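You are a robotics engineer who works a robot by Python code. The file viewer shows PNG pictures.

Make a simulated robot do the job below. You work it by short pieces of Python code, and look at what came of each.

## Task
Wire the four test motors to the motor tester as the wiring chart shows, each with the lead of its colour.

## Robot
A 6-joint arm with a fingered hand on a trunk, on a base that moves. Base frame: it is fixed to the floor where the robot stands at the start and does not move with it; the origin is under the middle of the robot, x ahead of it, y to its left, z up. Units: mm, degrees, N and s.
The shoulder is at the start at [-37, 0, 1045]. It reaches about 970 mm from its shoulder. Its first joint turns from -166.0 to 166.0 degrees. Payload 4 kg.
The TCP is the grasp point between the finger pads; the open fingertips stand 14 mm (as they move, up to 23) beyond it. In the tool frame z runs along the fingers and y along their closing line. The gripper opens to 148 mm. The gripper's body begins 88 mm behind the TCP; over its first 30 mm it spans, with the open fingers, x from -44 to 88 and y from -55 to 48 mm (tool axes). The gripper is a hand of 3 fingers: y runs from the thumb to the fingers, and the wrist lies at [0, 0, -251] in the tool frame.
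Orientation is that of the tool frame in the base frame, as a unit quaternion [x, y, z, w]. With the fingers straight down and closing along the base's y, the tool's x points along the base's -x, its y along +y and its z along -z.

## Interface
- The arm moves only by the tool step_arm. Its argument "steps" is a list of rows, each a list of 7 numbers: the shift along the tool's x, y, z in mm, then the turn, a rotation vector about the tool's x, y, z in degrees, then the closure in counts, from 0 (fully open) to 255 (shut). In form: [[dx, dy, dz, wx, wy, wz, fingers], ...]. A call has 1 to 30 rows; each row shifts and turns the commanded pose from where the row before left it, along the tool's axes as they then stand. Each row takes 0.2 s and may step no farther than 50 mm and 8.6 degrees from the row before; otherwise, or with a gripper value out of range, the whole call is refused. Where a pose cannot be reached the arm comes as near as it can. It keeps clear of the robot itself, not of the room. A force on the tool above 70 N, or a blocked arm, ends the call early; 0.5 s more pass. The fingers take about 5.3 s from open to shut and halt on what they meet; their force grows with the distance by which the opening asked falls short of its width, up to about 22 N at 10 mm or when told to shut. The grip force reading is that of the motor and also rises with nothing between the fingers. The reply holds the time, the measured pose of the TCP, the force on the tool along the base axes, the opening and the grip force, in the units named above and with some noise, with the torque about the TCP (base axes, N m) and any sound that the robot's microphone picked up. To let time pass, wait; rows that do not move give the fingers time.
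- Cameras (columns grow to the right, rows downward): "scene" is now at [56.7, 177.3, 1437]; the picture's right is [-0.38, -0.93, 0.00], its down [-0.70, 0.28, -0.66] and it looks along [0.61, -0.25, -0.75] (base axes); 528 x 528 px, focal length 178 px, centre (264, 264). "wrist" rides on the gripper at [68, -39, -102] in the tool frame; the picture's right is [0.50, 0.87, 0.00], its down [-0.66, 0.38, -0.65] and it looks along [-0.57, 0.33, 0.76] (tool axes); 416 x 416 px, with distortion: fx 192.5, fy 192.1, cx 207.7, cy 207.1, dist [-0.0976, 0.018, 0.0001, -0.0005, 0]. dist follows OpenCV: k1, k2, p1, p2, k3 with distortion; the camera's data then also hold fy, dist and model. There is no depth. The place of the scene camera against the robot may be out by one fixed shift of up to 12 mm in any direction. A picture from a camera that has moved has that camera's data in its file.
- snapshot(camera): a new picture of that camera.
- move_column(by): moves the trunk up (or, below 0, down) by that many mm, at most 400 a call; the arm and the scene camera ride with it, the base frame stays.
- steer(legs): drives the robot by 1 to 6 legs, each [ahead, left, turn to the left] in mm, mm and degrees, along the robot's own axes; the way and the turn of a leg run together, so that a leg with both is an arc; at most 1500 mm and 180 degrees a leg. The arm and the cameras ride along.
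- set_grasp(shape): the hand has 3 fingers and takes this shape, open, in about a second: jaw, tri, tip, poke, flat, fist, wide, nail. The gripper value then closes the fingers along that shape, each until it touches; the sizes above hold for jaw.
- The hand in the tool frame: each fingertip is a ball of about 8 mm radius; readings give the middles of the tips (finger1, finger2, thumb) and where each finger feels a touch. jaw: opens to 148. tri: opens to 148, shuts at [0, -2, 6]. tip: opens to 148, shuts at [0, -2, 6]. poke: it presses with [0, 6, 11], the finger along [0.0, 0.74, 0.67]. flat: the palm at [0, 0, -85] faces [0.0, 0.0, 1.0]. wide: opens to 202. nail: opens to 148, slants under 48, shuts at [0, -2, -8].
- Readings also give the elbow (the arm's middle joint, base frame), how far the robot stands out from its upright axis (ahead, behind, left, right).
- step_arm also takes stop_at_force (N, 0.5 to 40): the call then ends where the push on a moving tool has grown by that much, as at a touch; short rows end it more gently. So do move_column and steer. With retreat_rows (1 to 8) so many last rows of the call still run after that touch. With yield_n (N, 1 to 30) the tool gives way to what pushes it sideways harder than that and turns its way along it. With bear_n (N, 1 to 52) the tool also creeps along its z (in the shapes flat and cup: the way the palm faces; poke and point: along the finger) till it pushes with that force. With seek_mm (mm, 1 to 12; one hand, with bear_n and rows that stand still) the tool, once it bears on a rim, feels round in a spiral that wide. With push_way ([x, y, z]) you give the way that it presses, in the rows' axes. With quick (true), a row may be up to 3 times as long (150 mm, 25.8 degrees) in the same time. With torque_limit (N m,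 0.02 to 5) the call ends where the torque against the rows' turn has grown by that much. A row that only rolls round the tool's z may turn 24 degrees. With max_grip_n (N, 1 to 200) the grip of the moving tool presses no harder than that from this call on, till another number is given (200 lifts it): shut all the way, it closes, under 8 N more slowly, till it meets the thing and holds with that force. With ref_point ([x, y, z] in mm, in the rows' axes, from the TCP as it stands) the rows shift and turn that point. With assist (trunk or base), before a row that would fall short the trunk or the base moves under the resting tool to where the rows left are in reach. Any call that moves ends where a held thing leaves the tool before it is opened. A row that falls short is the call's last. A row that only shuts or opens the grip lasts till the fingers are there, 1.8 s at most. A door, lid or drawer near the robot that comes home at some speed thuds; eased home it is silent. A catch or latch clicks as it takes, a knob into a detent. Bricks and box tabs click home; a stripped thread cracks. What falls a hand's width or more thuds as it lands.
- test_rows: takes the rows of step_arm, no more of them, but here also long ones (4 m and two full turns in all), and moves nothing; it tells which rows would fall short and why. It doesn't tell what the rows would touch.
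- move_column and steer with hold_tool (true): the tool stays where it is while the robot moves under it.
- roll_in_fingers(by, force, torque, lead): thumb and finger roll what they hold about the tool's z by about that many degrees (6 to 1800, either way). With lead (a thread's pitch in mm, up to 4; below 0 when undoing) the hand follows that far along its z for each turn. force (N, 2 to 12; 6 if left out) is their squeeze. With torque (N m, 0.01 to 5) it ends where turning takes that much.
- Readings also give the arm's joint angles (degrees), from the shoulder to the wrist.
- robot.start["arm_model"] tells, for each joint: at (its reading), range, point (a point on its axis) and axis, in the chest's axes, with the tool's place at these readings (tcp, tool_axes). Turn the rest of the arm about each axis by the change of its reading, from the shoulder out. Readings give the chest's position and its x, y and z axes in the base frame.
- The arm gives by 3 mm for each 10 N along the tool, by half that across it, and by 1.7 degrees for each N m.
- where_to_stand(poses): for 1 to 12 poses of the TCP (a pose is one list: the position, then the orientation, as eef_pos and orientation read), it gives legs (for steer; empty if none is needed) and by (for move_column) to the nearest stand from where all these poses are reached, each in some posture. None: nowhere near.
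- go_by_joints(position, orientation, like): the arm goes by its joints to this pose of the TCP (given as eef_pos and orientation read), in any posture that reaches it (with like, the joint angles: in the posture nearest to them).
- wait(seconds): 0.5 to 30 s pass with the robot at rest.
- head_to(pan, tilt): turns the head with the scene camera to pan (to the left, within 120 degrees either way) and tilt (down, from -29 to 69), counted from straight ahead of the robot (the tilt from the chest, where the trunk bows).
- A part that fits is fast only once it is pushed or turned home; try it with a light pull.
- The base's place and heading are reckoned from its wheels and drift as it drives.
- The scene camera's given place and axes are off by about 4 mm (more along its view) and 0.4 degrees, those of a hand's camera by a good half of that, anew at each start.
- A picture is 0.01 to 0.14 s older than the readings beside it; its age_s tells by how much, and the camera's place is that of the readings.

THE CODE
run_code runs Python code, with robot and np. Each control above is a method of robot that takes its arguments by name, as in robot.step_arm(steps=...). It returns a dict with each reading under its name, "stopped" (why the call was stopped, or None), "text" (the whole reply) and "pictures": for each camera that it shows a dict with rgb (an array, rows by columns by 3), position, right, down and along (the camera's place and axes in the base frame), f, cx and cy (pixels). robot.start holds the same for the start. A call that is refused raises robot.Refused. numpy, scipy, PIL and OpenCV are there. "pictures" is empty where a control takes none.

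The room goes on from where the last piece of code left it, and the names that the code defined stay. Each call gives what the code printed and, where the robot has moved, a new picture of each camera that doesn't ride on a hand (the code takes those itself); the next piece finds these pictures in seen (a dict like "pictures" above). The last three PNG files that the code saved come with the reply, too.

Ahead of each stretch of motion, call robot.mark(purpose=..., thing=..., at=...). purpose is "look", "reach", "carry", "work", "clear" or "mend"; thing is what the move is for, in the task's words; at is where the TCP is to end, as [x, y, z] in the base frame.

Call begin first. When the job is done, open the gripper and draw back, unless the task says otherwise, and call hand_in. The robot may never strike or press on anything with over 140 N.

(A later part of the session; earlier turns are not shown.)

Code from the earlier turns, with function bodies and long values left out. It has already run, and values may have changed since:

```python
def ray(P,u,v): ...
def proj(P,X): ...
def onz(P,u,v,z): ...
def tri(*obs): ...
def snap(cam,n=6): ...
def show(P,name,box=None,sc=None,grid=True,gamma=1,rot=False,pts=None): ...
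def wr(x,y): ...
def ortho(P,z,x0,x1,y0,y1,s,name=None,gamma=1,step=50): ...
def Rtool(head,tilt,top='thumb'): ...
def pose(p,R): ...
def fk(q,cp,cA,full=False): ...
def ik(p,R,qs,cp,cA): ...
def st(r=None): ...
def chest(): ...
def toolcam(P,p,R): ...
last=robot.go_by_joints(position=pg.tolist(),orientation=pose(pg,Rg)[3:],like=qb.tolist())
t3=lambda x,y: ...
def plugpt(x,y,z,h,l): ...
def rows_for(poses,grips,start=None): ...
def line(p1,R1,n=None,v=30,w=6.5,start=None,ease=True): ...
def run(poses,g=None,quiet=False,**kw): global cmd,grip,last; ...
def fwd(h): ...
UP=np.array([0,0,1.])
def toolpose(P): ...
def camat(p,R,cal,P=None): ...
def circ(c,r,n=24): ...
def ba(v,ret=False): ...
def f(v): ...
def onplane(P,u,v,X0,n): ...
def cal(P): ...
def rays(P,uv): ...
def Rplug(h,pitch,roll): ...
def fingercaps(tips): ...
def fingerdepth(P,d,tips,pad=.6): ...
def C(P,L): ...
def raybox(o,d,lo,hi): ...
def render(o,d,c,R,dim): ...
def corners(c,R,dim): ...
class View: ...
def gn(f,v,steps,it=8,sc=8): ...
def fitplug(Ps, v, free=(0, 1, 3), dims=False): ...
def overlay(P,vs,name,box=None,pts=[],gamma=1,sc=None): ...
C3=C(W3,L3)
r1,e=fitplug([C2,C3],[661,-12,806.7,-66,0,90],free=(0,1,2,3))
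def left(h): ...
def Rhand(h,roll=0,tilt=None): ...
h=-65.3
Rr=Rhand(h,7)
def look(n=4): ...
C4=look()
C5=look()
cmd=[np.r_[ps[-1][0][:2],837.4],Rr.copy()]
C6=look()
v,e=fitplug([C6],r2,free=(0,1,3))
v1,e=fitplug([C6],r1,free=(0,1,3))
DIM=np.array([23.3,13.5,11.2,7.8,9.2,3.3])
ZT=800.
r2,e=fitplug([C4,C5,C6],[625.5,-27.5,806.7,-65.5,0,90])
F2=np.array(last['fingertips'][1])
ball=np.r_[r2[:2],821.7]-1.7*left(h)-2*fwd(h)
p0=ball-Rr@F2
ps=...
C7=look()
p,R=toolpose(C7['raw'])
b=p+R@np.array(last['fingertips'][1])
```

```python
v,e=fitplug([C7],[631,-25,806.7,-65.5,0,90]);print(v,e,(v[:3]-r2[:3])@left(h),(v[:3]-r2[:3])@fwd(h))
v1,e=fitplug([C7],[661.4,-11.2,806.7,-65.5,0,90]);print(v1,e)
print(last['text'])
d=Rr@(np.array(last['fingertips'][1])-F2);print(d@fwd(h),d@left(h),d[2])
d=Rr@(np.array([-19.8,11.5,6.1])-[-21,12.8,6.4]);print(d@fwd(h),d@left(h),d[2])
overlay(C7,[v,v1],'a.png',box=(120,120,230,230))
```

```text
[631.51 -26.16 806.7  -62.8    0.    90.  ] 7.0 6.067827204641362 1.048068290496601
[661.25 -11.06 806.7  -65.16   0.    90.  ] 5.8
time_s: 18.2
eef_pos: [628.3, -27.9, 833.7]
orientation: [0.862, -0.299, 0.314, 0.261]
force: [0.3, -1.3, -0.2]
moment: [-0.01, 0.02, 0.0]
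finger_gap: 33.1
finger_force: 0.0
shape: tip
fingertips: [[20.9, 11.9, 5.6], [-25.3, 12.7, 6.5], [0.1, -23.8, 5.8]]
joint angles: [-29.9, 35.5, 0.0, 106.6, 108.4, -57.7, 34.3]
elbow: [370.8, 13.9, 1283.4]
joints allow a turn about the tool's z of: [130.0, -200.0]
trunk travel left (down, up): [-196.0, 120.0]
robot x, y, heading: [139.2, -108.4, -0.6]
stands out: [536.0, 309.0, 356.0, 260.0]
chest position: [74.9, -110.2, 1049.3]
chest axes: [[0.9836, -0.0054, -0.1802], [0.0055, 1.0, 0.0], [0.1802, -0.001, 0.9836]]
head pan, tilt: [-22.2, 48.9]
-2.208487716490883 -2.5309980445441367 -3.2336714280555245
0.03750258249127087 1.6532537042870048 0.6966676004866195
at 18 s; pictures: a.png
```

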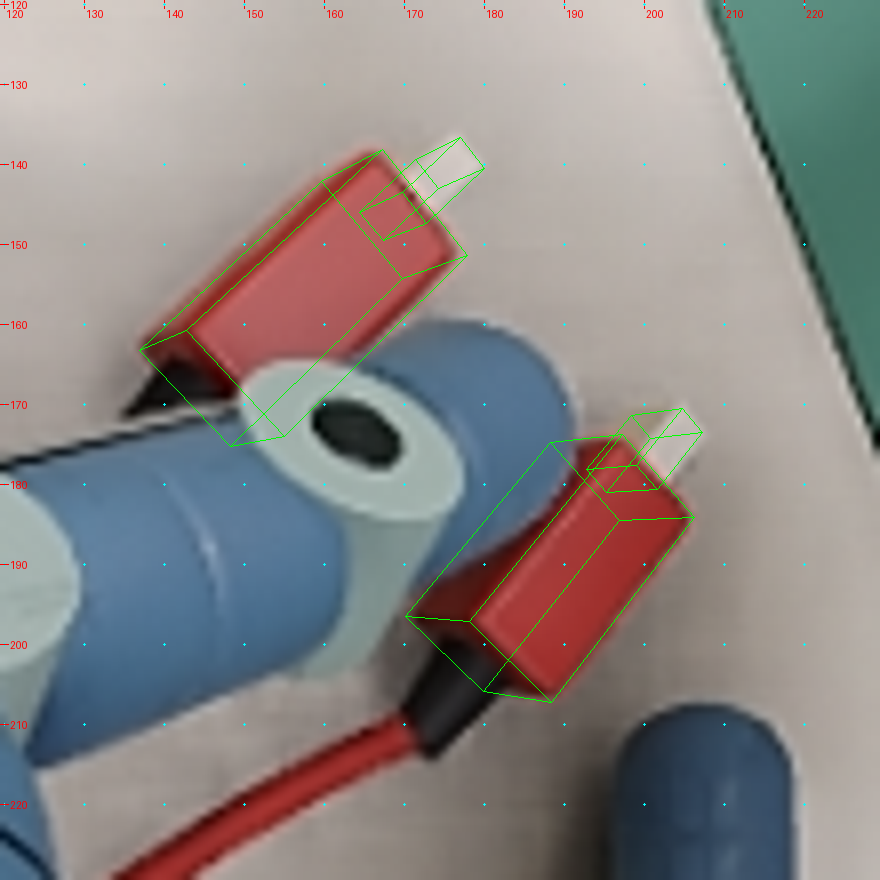

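```python
GC=225;rc=82-74*GC/255;F2n=np.array([-.866*rc,.5*rc,6]);THn=np.array([0,-rc,6]);DC=np.linalg.norm(F2n-THn)
def rollpath(v,s0=4.4,pre=1.3,back=6.0,side=1,zt=None):
    # side=1: roll to the right with finger2; side=-1: to the left with the thumb
    zt=zt or ZT;h=v[3];Wd,Ht=DIM[1],DIM[2];rt=-side*left(h);piv=np.r_[v[:2],zt]+rt*Ht/2-back*fwd(h);out=[];Ft=F2n if side==1 else THn
    def add(u,z,psi):
        R=Rhand(h,side*psi);out.append((piv+rt*u+UP*z-R@Ft,R))
    add(-s0,Wd+8+4,0)
    for phi,psi in((0,0),(10,-2),(22,-7),(35,-13),(47,-19),(58,-23),(70,-24),(80,-22),(90,-18)):
        f=np.radians(phi);s=min(Ht,s0+8*np.radians(phi-psi));b=min(f,(Ht-s0)/8+np.radians(psi))
        add(-s*np.cos(f)+Wd*np.sin(f)+8*np.sin(b),s*np.sin(f)+Wd*np.cos(f)+8*np.cos(b)-pre,psi)
    for z,psi in((14.5,-12),(11.5,-6),(8.4,0)):
        add(-7.8+DC*np.cos(np.radians(psi)),z,psi)
    return out
r2=v.copy();r2[3]=-63.3;h=r2[3];RP=rollpath(r2)
for p,R in RP:
    o=np.r_[r2[:2],ZT]-left(h)*5.6;print([(round(-(p+R@F-o)@left(h),1),round((p+R@F-o)[2],1)) for F in(F2n,THn)])
robot.mark(purpose='mend',thing='red lead, first plug (roll it flat between the fingers)',at=RP[-1][0].tolist())
a=(cmd[0]+9*UP+2*left(h),Rhand(-64.5,4))
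run([a],200,quiet=True)
run(line(*RP[0],n=3)+RP[:1],GC)
C8=look();p,R=toolpose(C8['raw']);v,e=fitplug([C8],r2);print(v,e)
def rel(Cx,v):
    p,R=toolpose(Cx['raw']);h=v[3]
    for n,F in zip(('f1','f2','th'),Cx['tips']):
        d=p+R@F-np.r_[v[:2],ZT];print(n,'fwd %.1f left %.1f up %.1f'%(d@fwd(h),d@left(h),d[2]))
rel(C8,v);overlay(C8,[v],'a.png',box=(140,140,260,260))
```

```text
[(np.float64(-4.4), np.float64(25.5)), (np.float64(-33.3), np.float64(25.5))]
[(np.float64(-4.4), np.float64(20.2)), (np.float64(-33.3), np.float64(20.2))]
[(np.float64(-2.2), np.float64(20.9)), (np.float64(-31.2), np.float64(19.9))]
[(np.float64(0.2), np.float64(21.8)), (np.float64(-28.5), np.float64(18.3))]
[(np.float64(3.2), np.float64(22.7)), (np.float64(-25.0), np.float64(16.2))]
[(np.float64(6.2), np.float64(23.0)), (np.float64(-21.2), np.float64(13.6))]
[(np.float64(9.0), np.float64(22.6)), (np.float64(-17.7), np.float64(11.3))]
[(np.float64(12.2), np.float64(21.1)), (np.float64(-14.2), np.float64(9.3))]
[(np.float64(14.9), np.float64(19.2)), (np.float64(-11.9), np.float64(8.4))]
[(np.float64(17.6), np.float64(16.8)), (np.float64(-9.9), np.float64(7.8))]
[(np.float64(20.5), np.float64(14.5)), (np.float64(-7.8), np.float64(8.5))]
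[(np.float64(21.0), np.float64(11.5)), (np.float64(-7.8), np.float64(8.5))]
[(np.float64(21.1), np.float64(8.4)), (np.float64(-7.8), np.float64(8.4))]
time_s: 20.1
eef_pos: [639.7, -15.7, 837.1]
orientation: [0.875, -0.262, 0.28, 0.296]
force: [1.0, 0.9, -0.4]
moment: [-0.02, 0.0, 0.04]
finger_gap: 17.5
finger_force: 0.1
fingertips: [[14.3, 7.8, 5.1], [-12.7, 7.6, 4.6], [-0.4, -17.4, 6.2]]
joint angles: [-30.4, 38.1, 0.0, 99.6, 114.2, -61.4, 21.7]
joints allow a turn about the tool's z of: [150.0, -190.0]
  off plan [-1.47  0.14  1.38] [-0.05 -0.09 -0.01]
[631.21 -25.28 806.7  -61.82   0.    90.  ] 7.7
f1 fwd 9.3 left 13.6 up 44.3
f2 fwd -7.1 left 0.6 up 27.1
th fwd -6.5 left 28.4 up 24.7
at 20 s; pictures: scene, a.png
```

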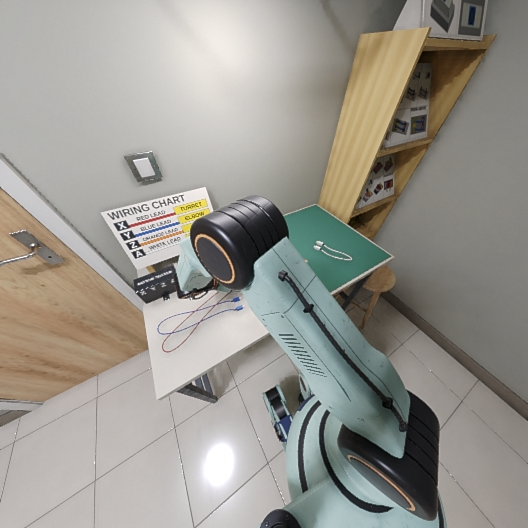

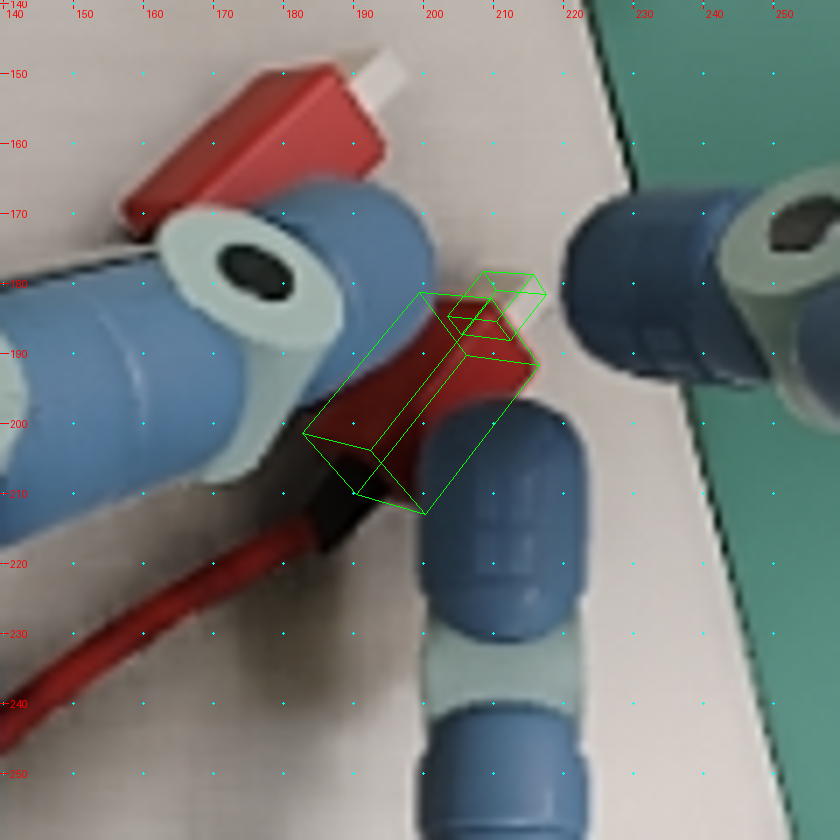

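```python
F2n=np.array(last['fingertips'][1]);THn=np.array(last['fingertips'][2]);DC=28.6
r2=np.array([631.35,-25.7,806.7,-63,0,90]);RP=rollpath(r2,pre=1.3,back=5.5)
run(line(*RP[1],n=2)+RP[2:7],GC)
C9=look();rel(C9,r2)
def rolled(v,phi):
    f=np.radians(phi);u=-DIM[2]/2*np.cos(f)+DIM[1]/2*np.sin(f)+DIM[2]/2;z=DIM[2]/2*np.sin(f)+DIM[1]/2*np.cos(f)
    return np.r_[(v[:3]-u*left(v[3]))[:2],ZT+z,v[3],0,90+phi]
fs=[fitplug([C9],rolled(r2,a),free=(0,1,3,5)) for a in(0,30,58)];print(fs)
overlay(C9,[min(fs,key=lambda a:a[1])[0]],'a.png',box=(140,140,260,260));show(C9,'b.png',box=(140,140,260,260))
```

```text
time_s: 21.9
eef_pos: [628.5, -21.7, 826.6]
orientation: [0.883, -0.176, 0.141, 0.412]
force: [-0.4, -0.2, -0.1]
moment: [0.0, 0.01, 0.0]
finger_gap: 17.3
finger_force: 0.1
fingertips: [[15.1, 9.1, 6.1], [-16.4, 8.3, 6.9], [-0.4, -17.4, 6.2]]
joint angles: [-29.7, 45.8, 0.0, 86.7, 126.0, -75.1, -4.8]
joints allow a turn about the tool's z of: [170.0, -160.0]
  off plan [-1.53  0.07  1.33] [0.35 0.13 0.06]
f1 fwd 11.9 left 4.8 up 34.1
f2 fwd -6.1 left -17.3 up 20.7
th fwd -6.1 left 11.0 up 9.9
[(array([628.37, -28.37, 806.75, -57.42,   0.  ,  95.72]), 8.3), (array([629.9 , -25.62, 808.65, -57.69,   0.  ,  96.25]), 8.9), (array([628.55, -27.22, 808.33, -60.79,   0.  , 192.44]), 9.8)]
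at 22 s; pictures: scene, a.png, b.png
```

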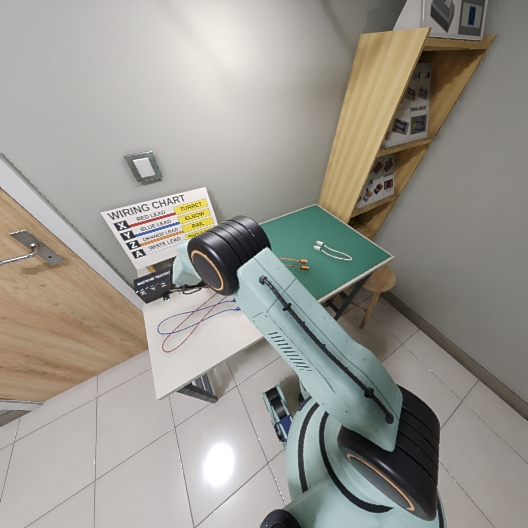

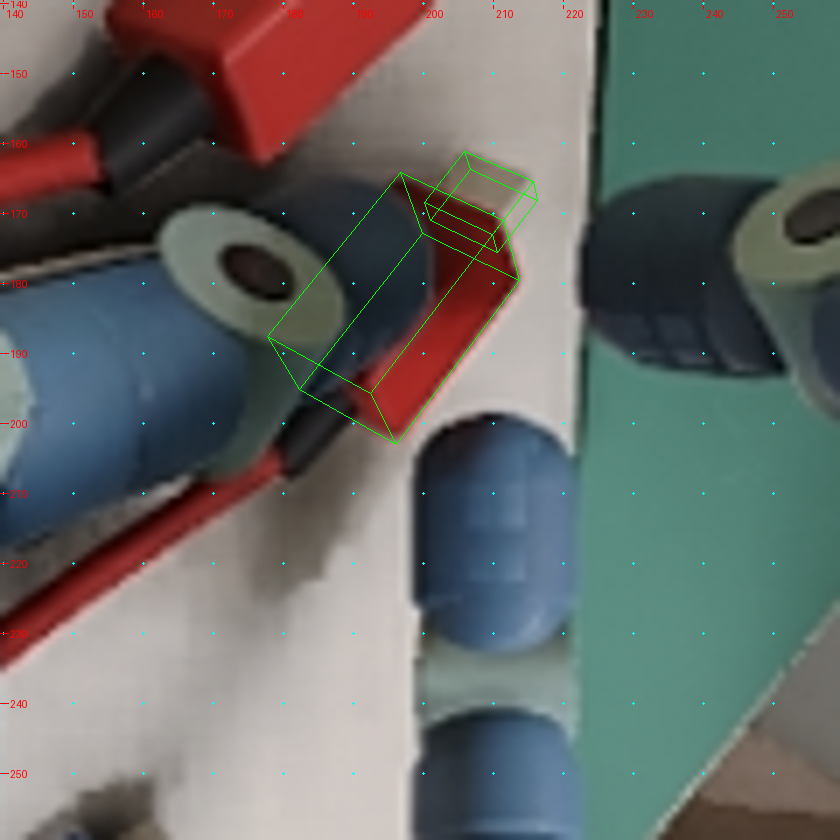

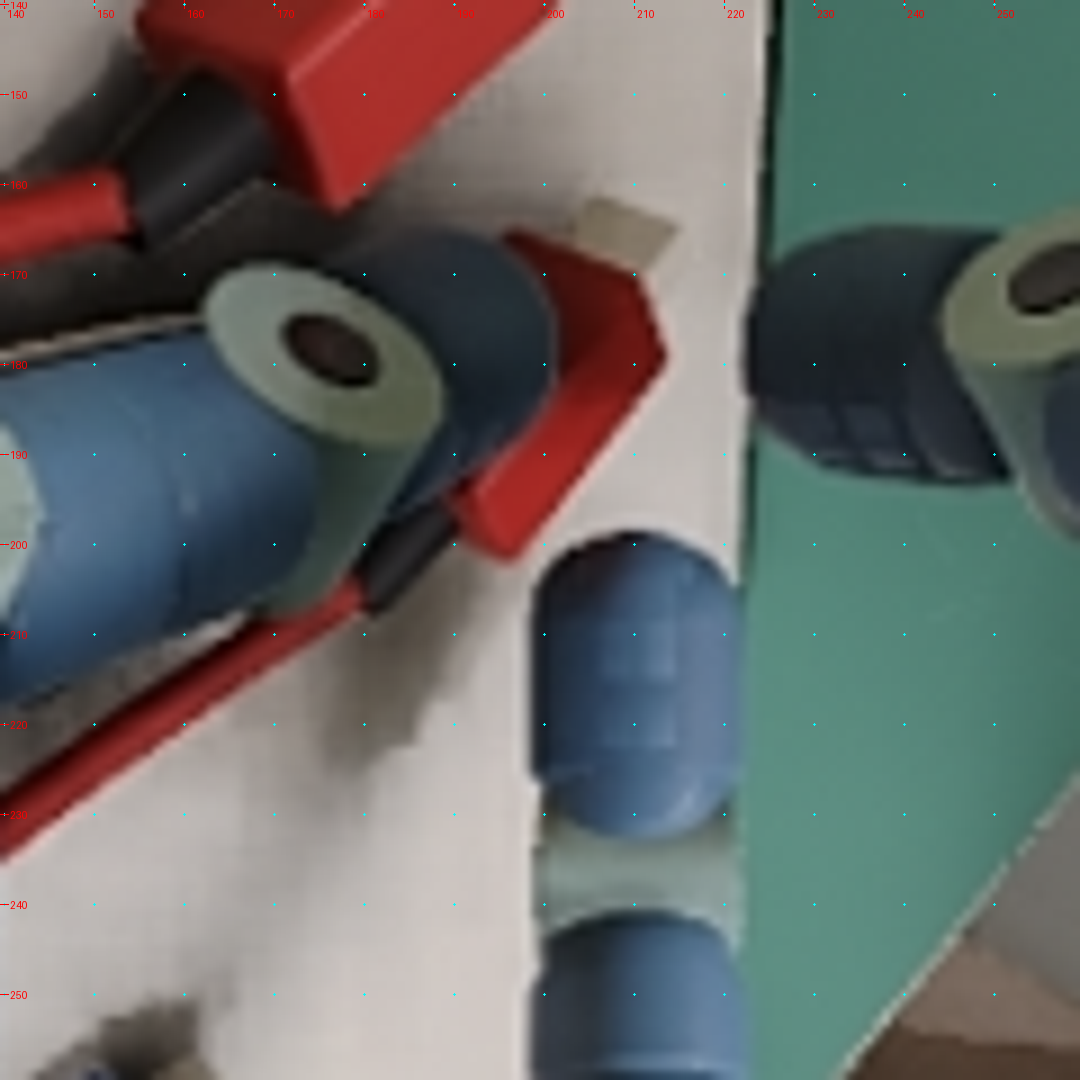

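```python
r2=np.array([628.8,-27.6,806.7,-58,0,90]);h=-58;F2n=np.array([-14.5,8.3,6])
RP=rollpath(r2,s0=3.5,back=4)
a=(RP[0][0]*.45+cmd[0]*.55+3*UP,Rhand(-61,-11))
ps=line(*a,n=2,ease=False);ps+=line(*RP[0],n=2,start=a,ease=False)
run(ps,GC,quiet=True)
Cx=look();r2,e=fitplug([Cx],r2);print(r2,e,last['fingertips']);rel(Cx,r2)
run(line(cmd[0]-7*UP,cmd[1],n=3),GC)
Ca=look();v,e=fitplug([Ca],r2,free=(0,1,3,5));print(v,e);rel(Ca,r2);overlay(Ca,[v],'a.png',box=(160,160,240,240))
run(line(cmd[0]-5*left(h),cmd[1],n=3),GC)
Cb=look();v,e=fitplug([Cb],rolled(r2,8),free=(0,1,3,5));print(v,e);rel(Cb,r2);overlay(Cb,[v],'b.png',box=(160,160,240,240))
```

```text
[626.9  -28.78 806.7  -58.19   0.    90.  ] 7.4 [[15.1, 9.1, 6.1], [-15.0, 9.1, 6.2], [-0.4, -17.4, 6.2]]
f1 fwd 13.0 left 12.5 up 45.2
f2 fwd -4.3 left -2.6 up 25.7
th fwd -4.6 left 27.7 up 25.2
time_s: 24.3
eef_pos: [636.8, -19.5, 831.1]
orientation: [0.886, -0.221, 0.292, 0.284]
force: [-1.4, 0.3, 4.2]
moment: [-0.04, 0.11, 0.01]
finger_gap: 17.4
finger_force: 0.0
fingertips: [[15.1, 9.1, 6.1], [-10.8, 10.4, 4.7], [-0.4, -17.4, 6.2]]
touch: [-, [-18.4, 9.3, 9.6], -]
joint angles: [-30.1, 36.9, 0.0, 104.2, 108.8, -57.8, 23.5]
joints allow a turn about the tool's z of: [140.0, -190.0]
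  off plan [-0.96 -0.84  2.34] [-0.15  0.08 -0.08]
[628.94 -28.75 806.7  -58.54   0.    89.7 ] 7.6
f1 fwd 14.5 left 13.8 up 37.7
f2 fwd -1.1 left -0.3 up 22.4
th fwd -3.2 left 29.0 up 17.7
time_s: 25.4
eef_pos: [634.1, -22.4, 832.2]
orientation: [0.886, -0.222, 0.293, 0.285]
force: [2.2, -0.5, 5.2]
moment: [-0.05, 0.03, 0.02]
finger_gap: 17.5
finger_force: 0.0
fingertips: [[15.1, 9.1, 6.1], [-11.5, 6.6, 5.6], [-0.4, -17.4, 6.2]]
touch: [-, [-16.9, 4.3, 11.1], -]
joint angles: [-30.1, 36.4, 0.0, 105.1, 108.4, -57.7, 24.0]
joints allow a turn about the tool's z of: [140.0, -190.0]
  off plan [ 0.58 -1.09  3.44] [-0.24 -0.03 -0.18]
[628.3  -26.5  807.46 -57.33   0.    98.72] 5.4
f1 fwd 13.5 left 11.2 up 39.1
f2 fwd -3.0 left -0.0 up 21.3
th fwd -4.2 left 26.3 up 19.1
at 25 s; pictures: scene, a.png, b.png
```

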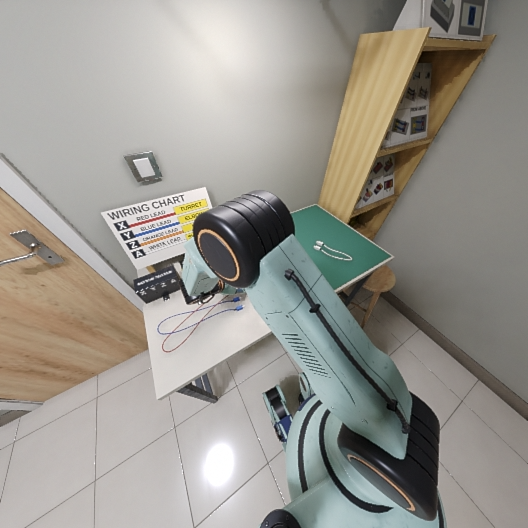

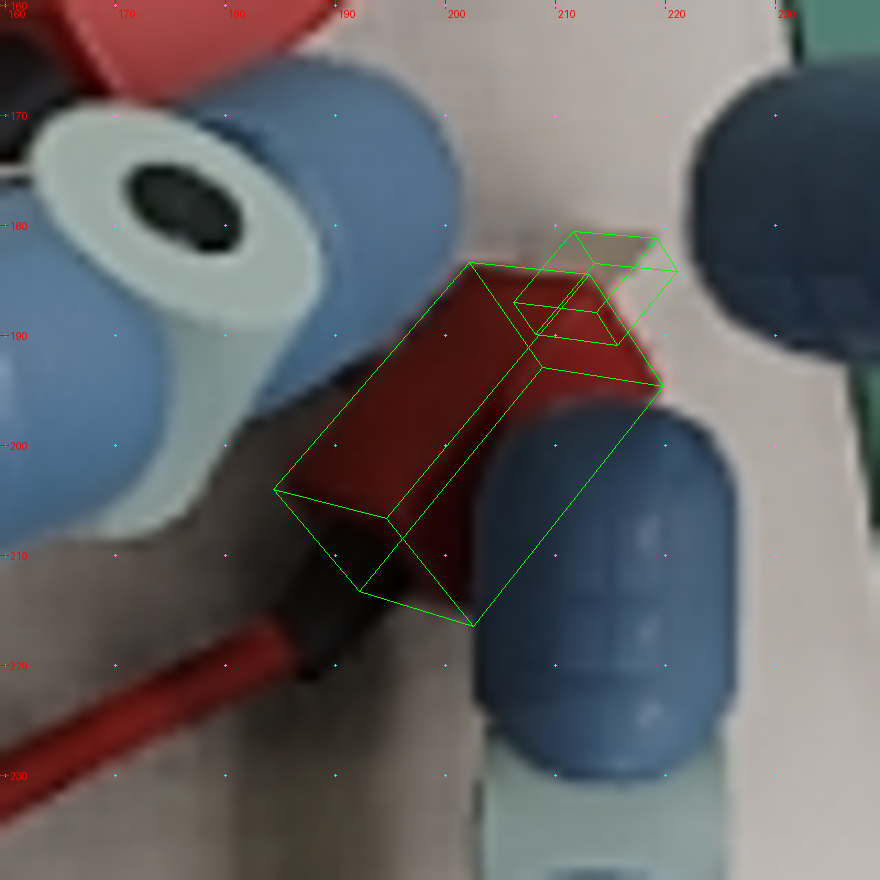

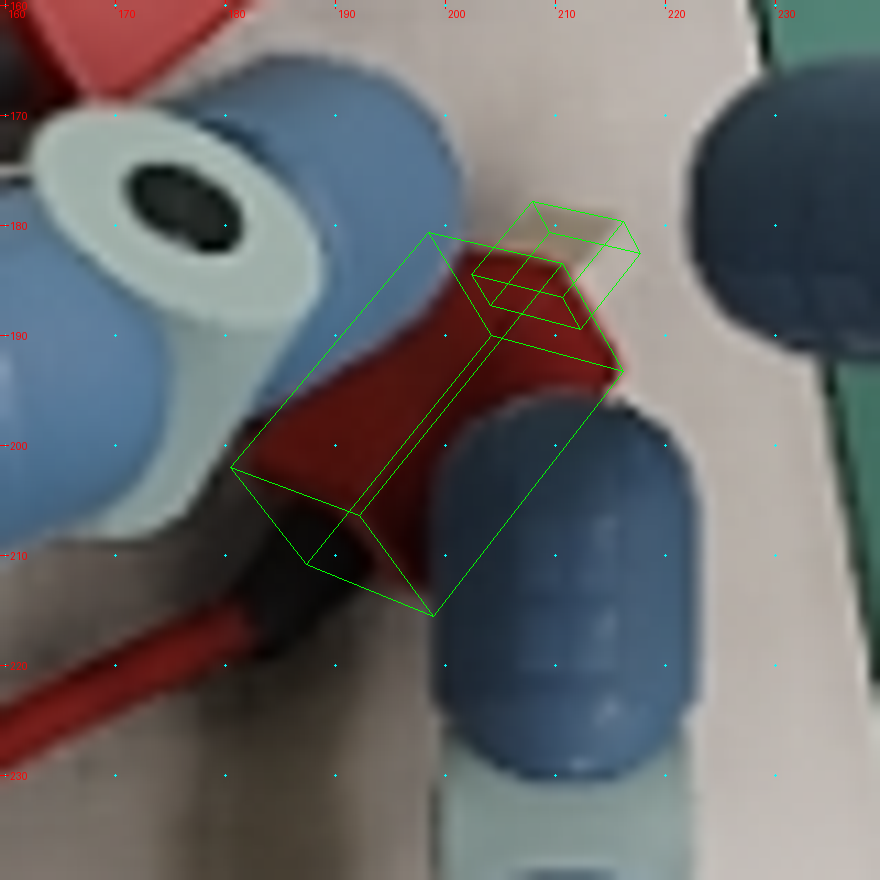

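```python
def brief(): 
    F=np.array(last['force']);print('F fwd %.1f left %.1f up %.1f'%(F@fwd(h),F@left(h),F[2]),last['fingertips'],last.get('touch'),last['stopped'],[l for l in last['text'].split('\n') if 'sound' in l or 'heard' in l])
r2=np.array([628.5,-28.3,806.7,-58.3,0,90]);ph=8
for nm in 'ab':
    run(line(cmd[0]-3.5*left(h),cmd[1],n=2),GC,quiet=True);brief()
    Cb=look();v,e=min([fitplug([Cb],rolled(r2,a),free=(0,1,3,5)) for a in(ph,ph+15)],key=lambda a:a[1]);ph=v[5]-90;print(v,e);rel(Cb,r2);overlay(Cb,[v],nm+'.png',box=(160,160,240,240))
```

```text
F fwd -0.3 left 1.8 up 8.6 [[15.1, 9.1, 6.1], [-11.5, 6.6, 5.6], [-0.4, -17.4, 6.2]] [None, [-13.9, 1.9, 12.5], None] None []
[627.99 -28.11 807.46 -58.27   0.    98.69] 6.0
f1 fwd 13.9 left 5.9 up 39.2
f2 fwd -2.6 left -5.3 up 21.5
th fwd -3.9 left 21.0 up 19.2
F fwd -0.3 left -0.5 up 1.3 [[15.1, 9.1, 6.1], [-26.9, 11.1, 10.5], [-0.4, -17.4, 6.2]] [None, [-29.9, 7.7, 19.3], None] None []
[630.76 -25.41 807.52 -56.91   0.    93.26] 6.6
f1 fwd 12.2 left 1.5 up 37.0
f2 fwd -8.1 left -21.3 up 7.8
th fwd -5.6 left 16.6 up 17.1
at 27 s; pictures: scene, a.png, b.png
```

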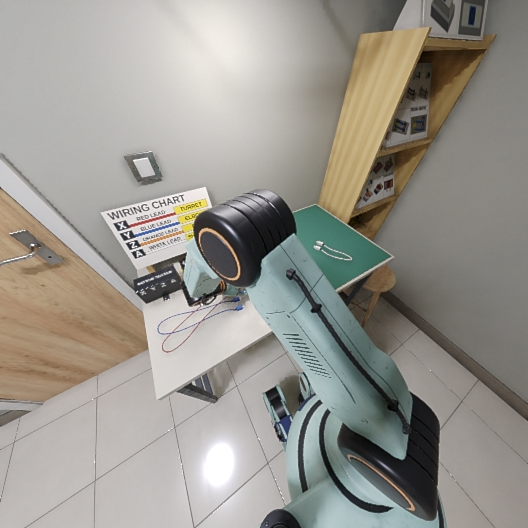

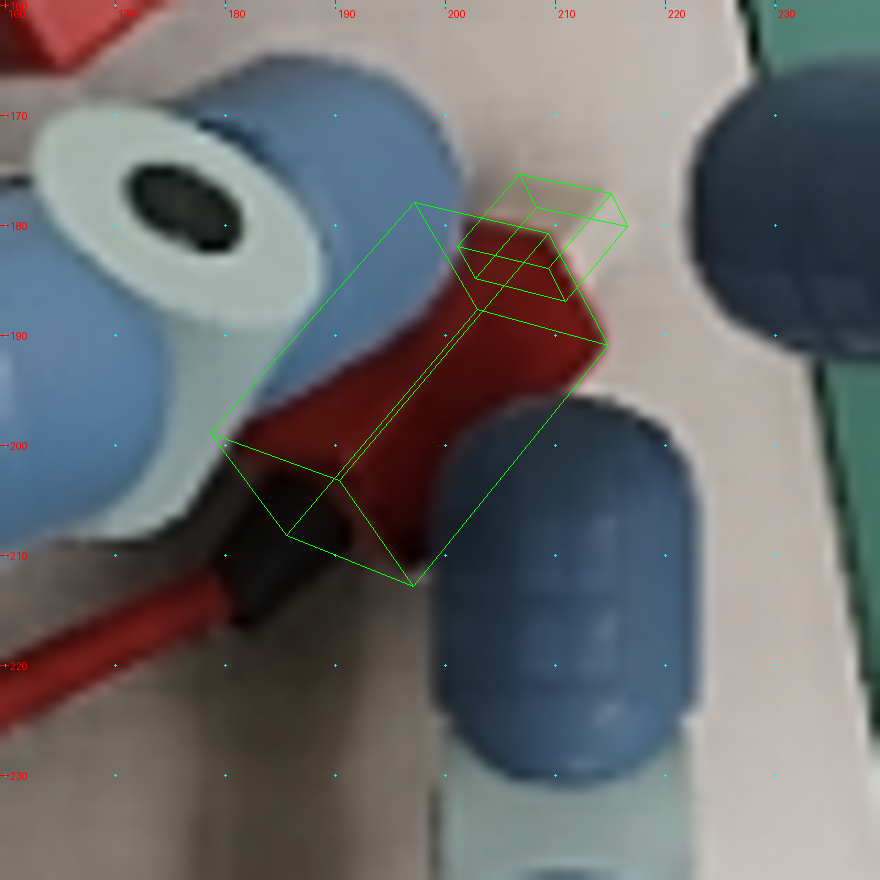

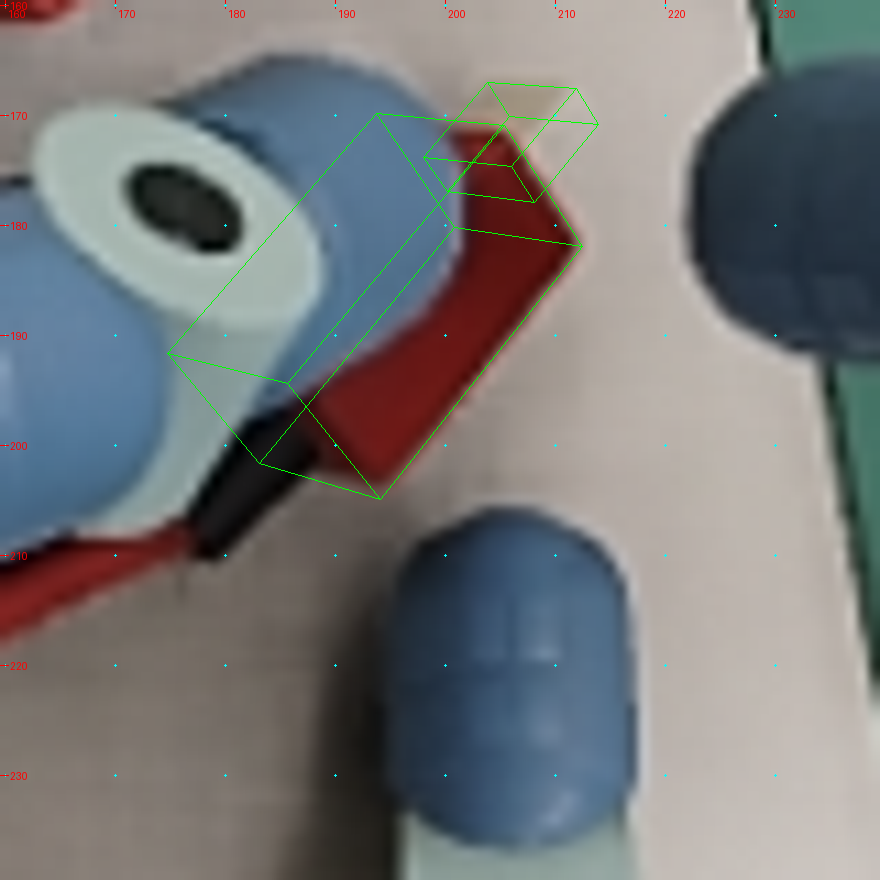

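```python
GP=212
robot.mark(purpose='mend',thing='red lead, first plug (tip it flat from the side)',at=(cmd[0]-28*left(h)+2*UP).tolist())
run(line(cmd[0]+1*left(h)+1*UP,cmd[1],n=3),GP,quiet=True);brief()
Cb=look();r2,e=fitplug([Cb],[630.7,-25.8,806.7,-57,0,90]);print(r2,e);rel(Cb,r2);overlay(Cb,[r2],'a.png',box=(130,130,260,260))
p,R=toolpose(Cb['raw']);print(p-cmd[0],st()[0]-cmd[0])
```

```text
F fwd -0.6 left -0.3 up -0.2 [[17.2, 10.4, 5.9], [-17.5, 9.7, 6.2], [0.0, -21.7, 5.7]] None None []
[631.26 -27.49 806.7  -57.15   0.    90.  ] 8.6
f1 fwd 15.1 left -0.9 up 40.1
f2 fwd -5.3 left -17.4 up 17.4
th fwd -5.4 left 18.6 up 17.2
[ 1.16 -0.83 -0.65] [ 0.17 -0.11  0.84]
at 28 s; pictures: scene, a.png
```

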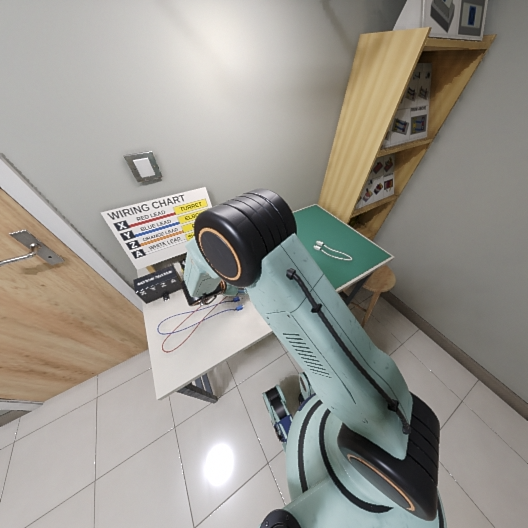

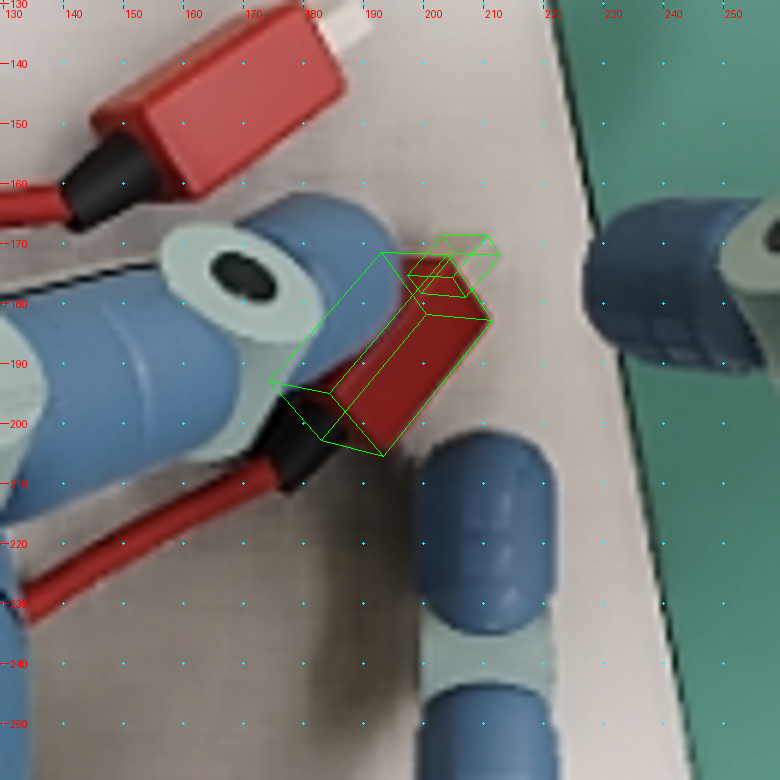

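```python
def pushpath(v,F,side=1,back=3.,phis=(0,10,20,30,40,52,65,78,90),zt=None,psi=0):
    zt=zt or ZT;h=v[3];Ht=DIM[2];rt=-side*left(h);piv=np.r_[v[:2],zt]+rt*Ht/2-back*fwd(h);R=Rhand(h,psi);out=[]
    add=lambda u,z:out.append((piv+rt*u+UP*z-R@F,R))
    add(-Ht-8-3,10.8)
    for phi in phis:
        f=np.radians(phi);a=np.interp(phi,[0,20,45,90],[12.3,12,10,8])
        add(-(Ht+8)*np.cos(f)+a*np.sin(f),(Ht+8)*np.sin(f)+a*np.cos(f))
    return out
r2[:2]=[630.6,-26.9];h=r2[3];PP=pushpath(r2,np.array(last['fingertips'][2]))
run(line(*PP[0],n=2)+PP[1:6],GP,quiet=True);brief()
Cb=look();fs=[fitplug([Cb],a,free=(0,1,3,5)) for a in(np.r_[r2[:3]-10*left(h),h,0,90],rolled(r2,40))];print(fs);rel(Cb,r2);overlay(Cb,[min(fs,key=lambda a:a[1])[0]],'a.png',box=(140,130,250,240));show(Cb,'b.png',box=(100,90,250,240))
```

```text
F fwd 0.3 left -0.2 up -0.4 [[17.2, 10.4, 5.9], [-17.5, 9.7, 6.2], [0.0, -21.7, 5.7]] None None []
[(array([621.  , -30.92, 806.7 , -60.39,   0.  ,  91.79]), 7.7), (array([621.53, -29.32, 808.77, -60.48,   0.  ,  93.4 ]), 7.6)]
f1 fwd 18.0 left -16.9 up 41.6
f2 fwd -2.1 left -33.7 up 18.9
th fwd -2.8 left 2.3 up 18.7
at 30 s; pictures: scene, a.png, b.png
```

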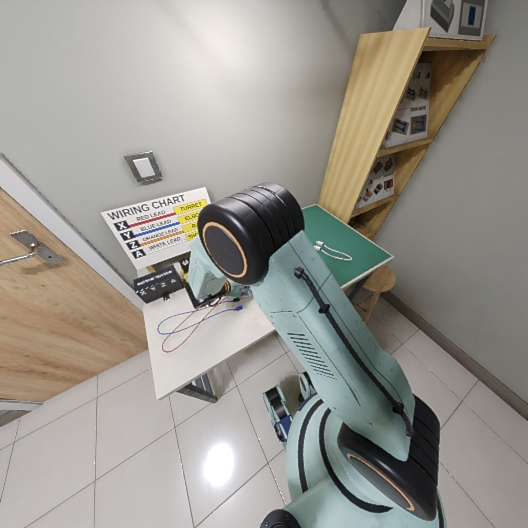

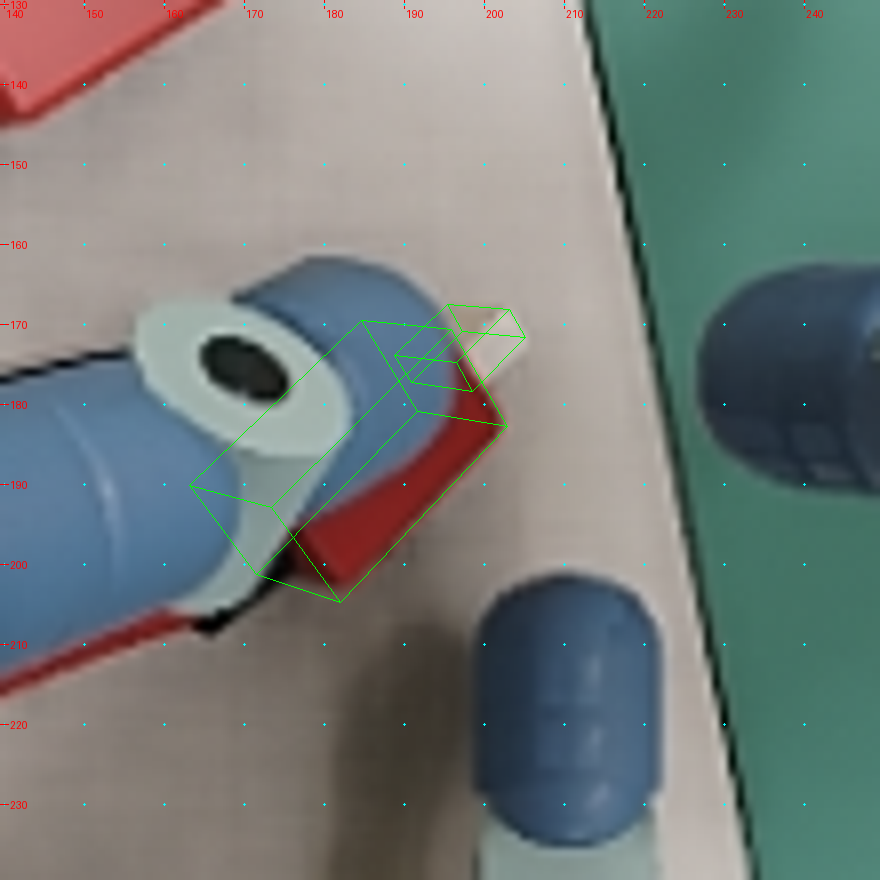

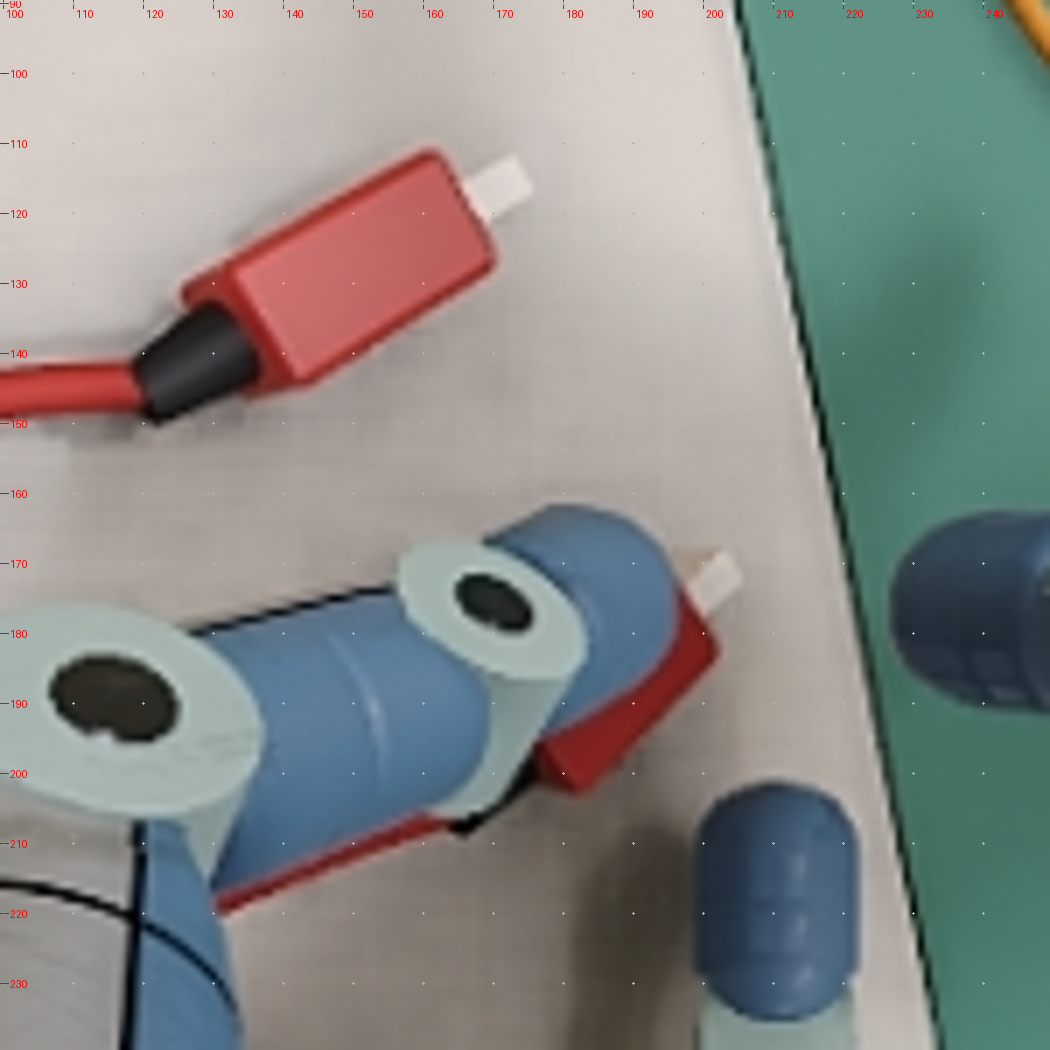

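```python
r2=np.array([621.2,-30.5,806.7,-60.4,0,90]);h=r2[3];R=Rhand(h)
def pinchoff(w): 
    r=(w/2+8)/.866;return np.array([-.433*r,-.25*r,6])
g=np.r_[r2[:2],ZT+9.5]-6.5*fwd(h)-R@pinchoff(11.2)
robot.mark(purpose='reach',thing='red lead, first plug',at=g.tolist())
ps=[(g+6*UP+1*left(h),R),(g+2*UP,R),(g+1*UP,R)]
run(ps+[(g+.5*UP,R),(g,R),(g,R),(g,R),(g,R)],[GP]*3+[255]*5)
Cb=look();v,e=fitplug([Cb],r2,free=(0,1,3,5));print(v,e);rel(Cb,v);overlay(Cb,[v],'a.png',box=(150,140,250,240))
```

```text
time_s: 33.3
eef_pos: [617.8, -27.5, 821.7]
orientation: [0.88, -0.239, 0.29, 0.29]
force: [1.8, -1.7, 7.0]
mean force: [1.4, -2.34, 5.98]
moment: [-0.13, -0.08, -0.02]
finger_gap: 10.5
finger_force: 22.2
fingertips: [[3.1, 2.0, 3.2], [-10.5, 7.8, 5.4], [-0.1, -10.8, 4.3]]
touch: [[0.3, 0.9, 12.4], [-8.0, 3.4, 4.9], [-2.0, -7.0, 4.7]]
joint angles: [-30.5, 36.9, 0.0, 106.9, 108.7, -58.2, 27.5]
joints allow a turn about the tool's z of: [140.0, -200.0]
  off plan [-0.58 -1.96  2.35] [-0.3  -0.34  0.08]
[617.4  -32.76 806.7  -49.94   0.    69.01] 6.2
f1 fwd -0.7 left 4.7 up 21.8
f2 fwd -7.0 left -6.2 up 13.7
th fwd -4.2 left 14.9 up 14.2
at 33 s; pictures: scene, a.png
```

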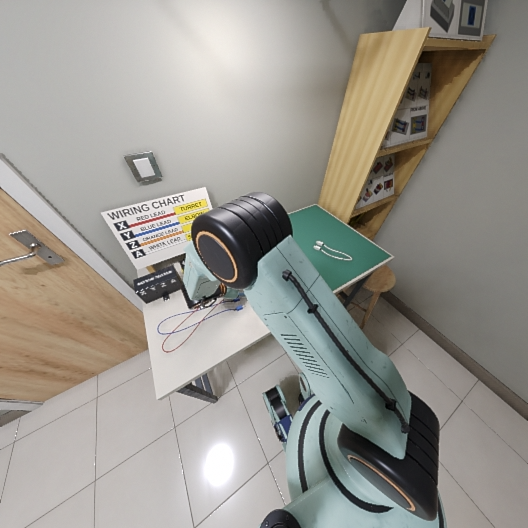

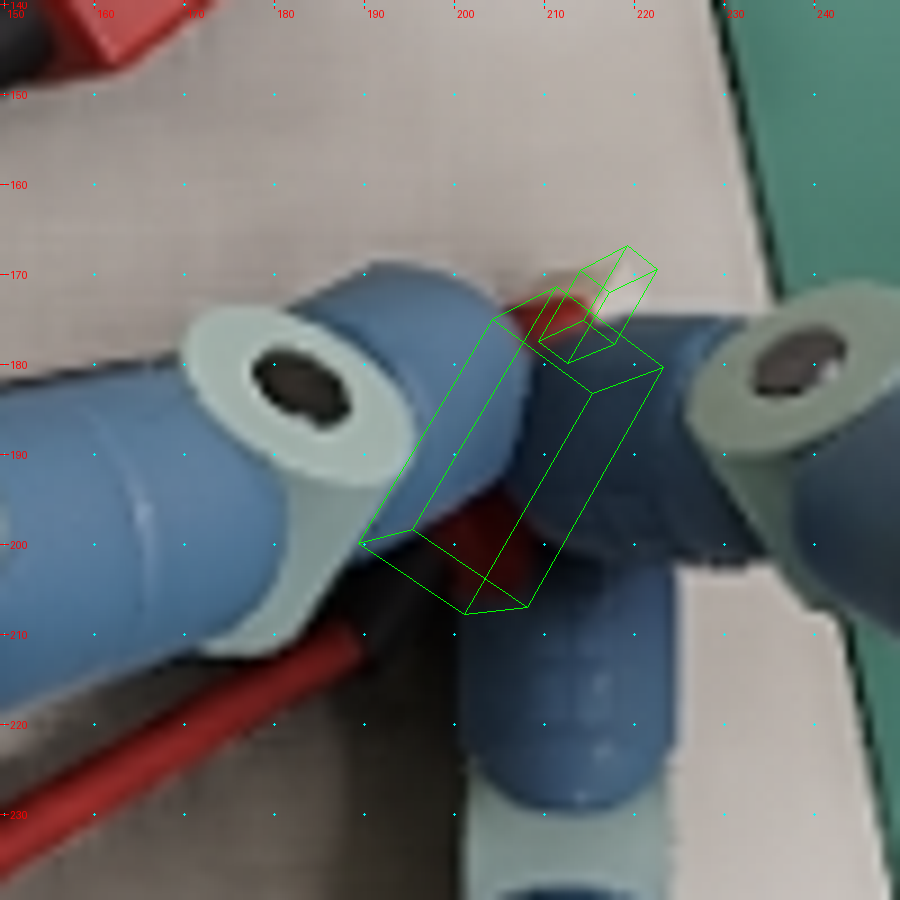

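```python
robot.mark(purpose='work',thing='red lead (twist it so its plugs lie flat)',at=(cmd[0]+30*UP).tolist())
run(line(cmd[0]+30*UP,R,n=4),255)
Cb=look();v,e=fitplug([Cb],[619,-30,834,-58,-10,90],free=(0,1,2,3,4));print(v,e);rel(Cb,v);overlay(Cb,[v],'a.png',box=(150,140,250,240));show(Cb,'b.png',sc=3)
```

```text
time_s: 34.6
eef_pos: [617.7, -26.3, 851.0]
orientation: [0.882, -0.239, 0.287, 0.288]
force: [-0.4, 0.3, 0.7]
moment: [-0.03, 0.01, -0.01]
finger_gap: 9.9
finger_force: 15.6
fingertips: [[0.5, 0.8, 2.8], [-11.0, 7.1, 4.8], [0.7, -12.6, 5.3]]
touch: [[-1.1, -1.4, 8.3], [-9.1, 2.0, 5.1], [-3.2, -8.8, 5.1]]
joint angles: [-30.8, 33.2, 0.0, 107.6, 110.9, -59.1, 24.1]
joints allow a turn about the tool's z of: [140.0, -190.0]
  off plan [-0.68 -0.76  1.65] [ 0.05 -0.03  0.1 ]
[622.2  -20.95 843.55 -64.57 -23.46  90.  ] 18.2
f1 fwd 4.4 left -5.9 up 48.4
f2 fwd 2.1 left -17.3 up 42.0
th fwd 1.0 left 5.6 up 41.8
at 35 s; pictures: scene, a.png, b.png
```

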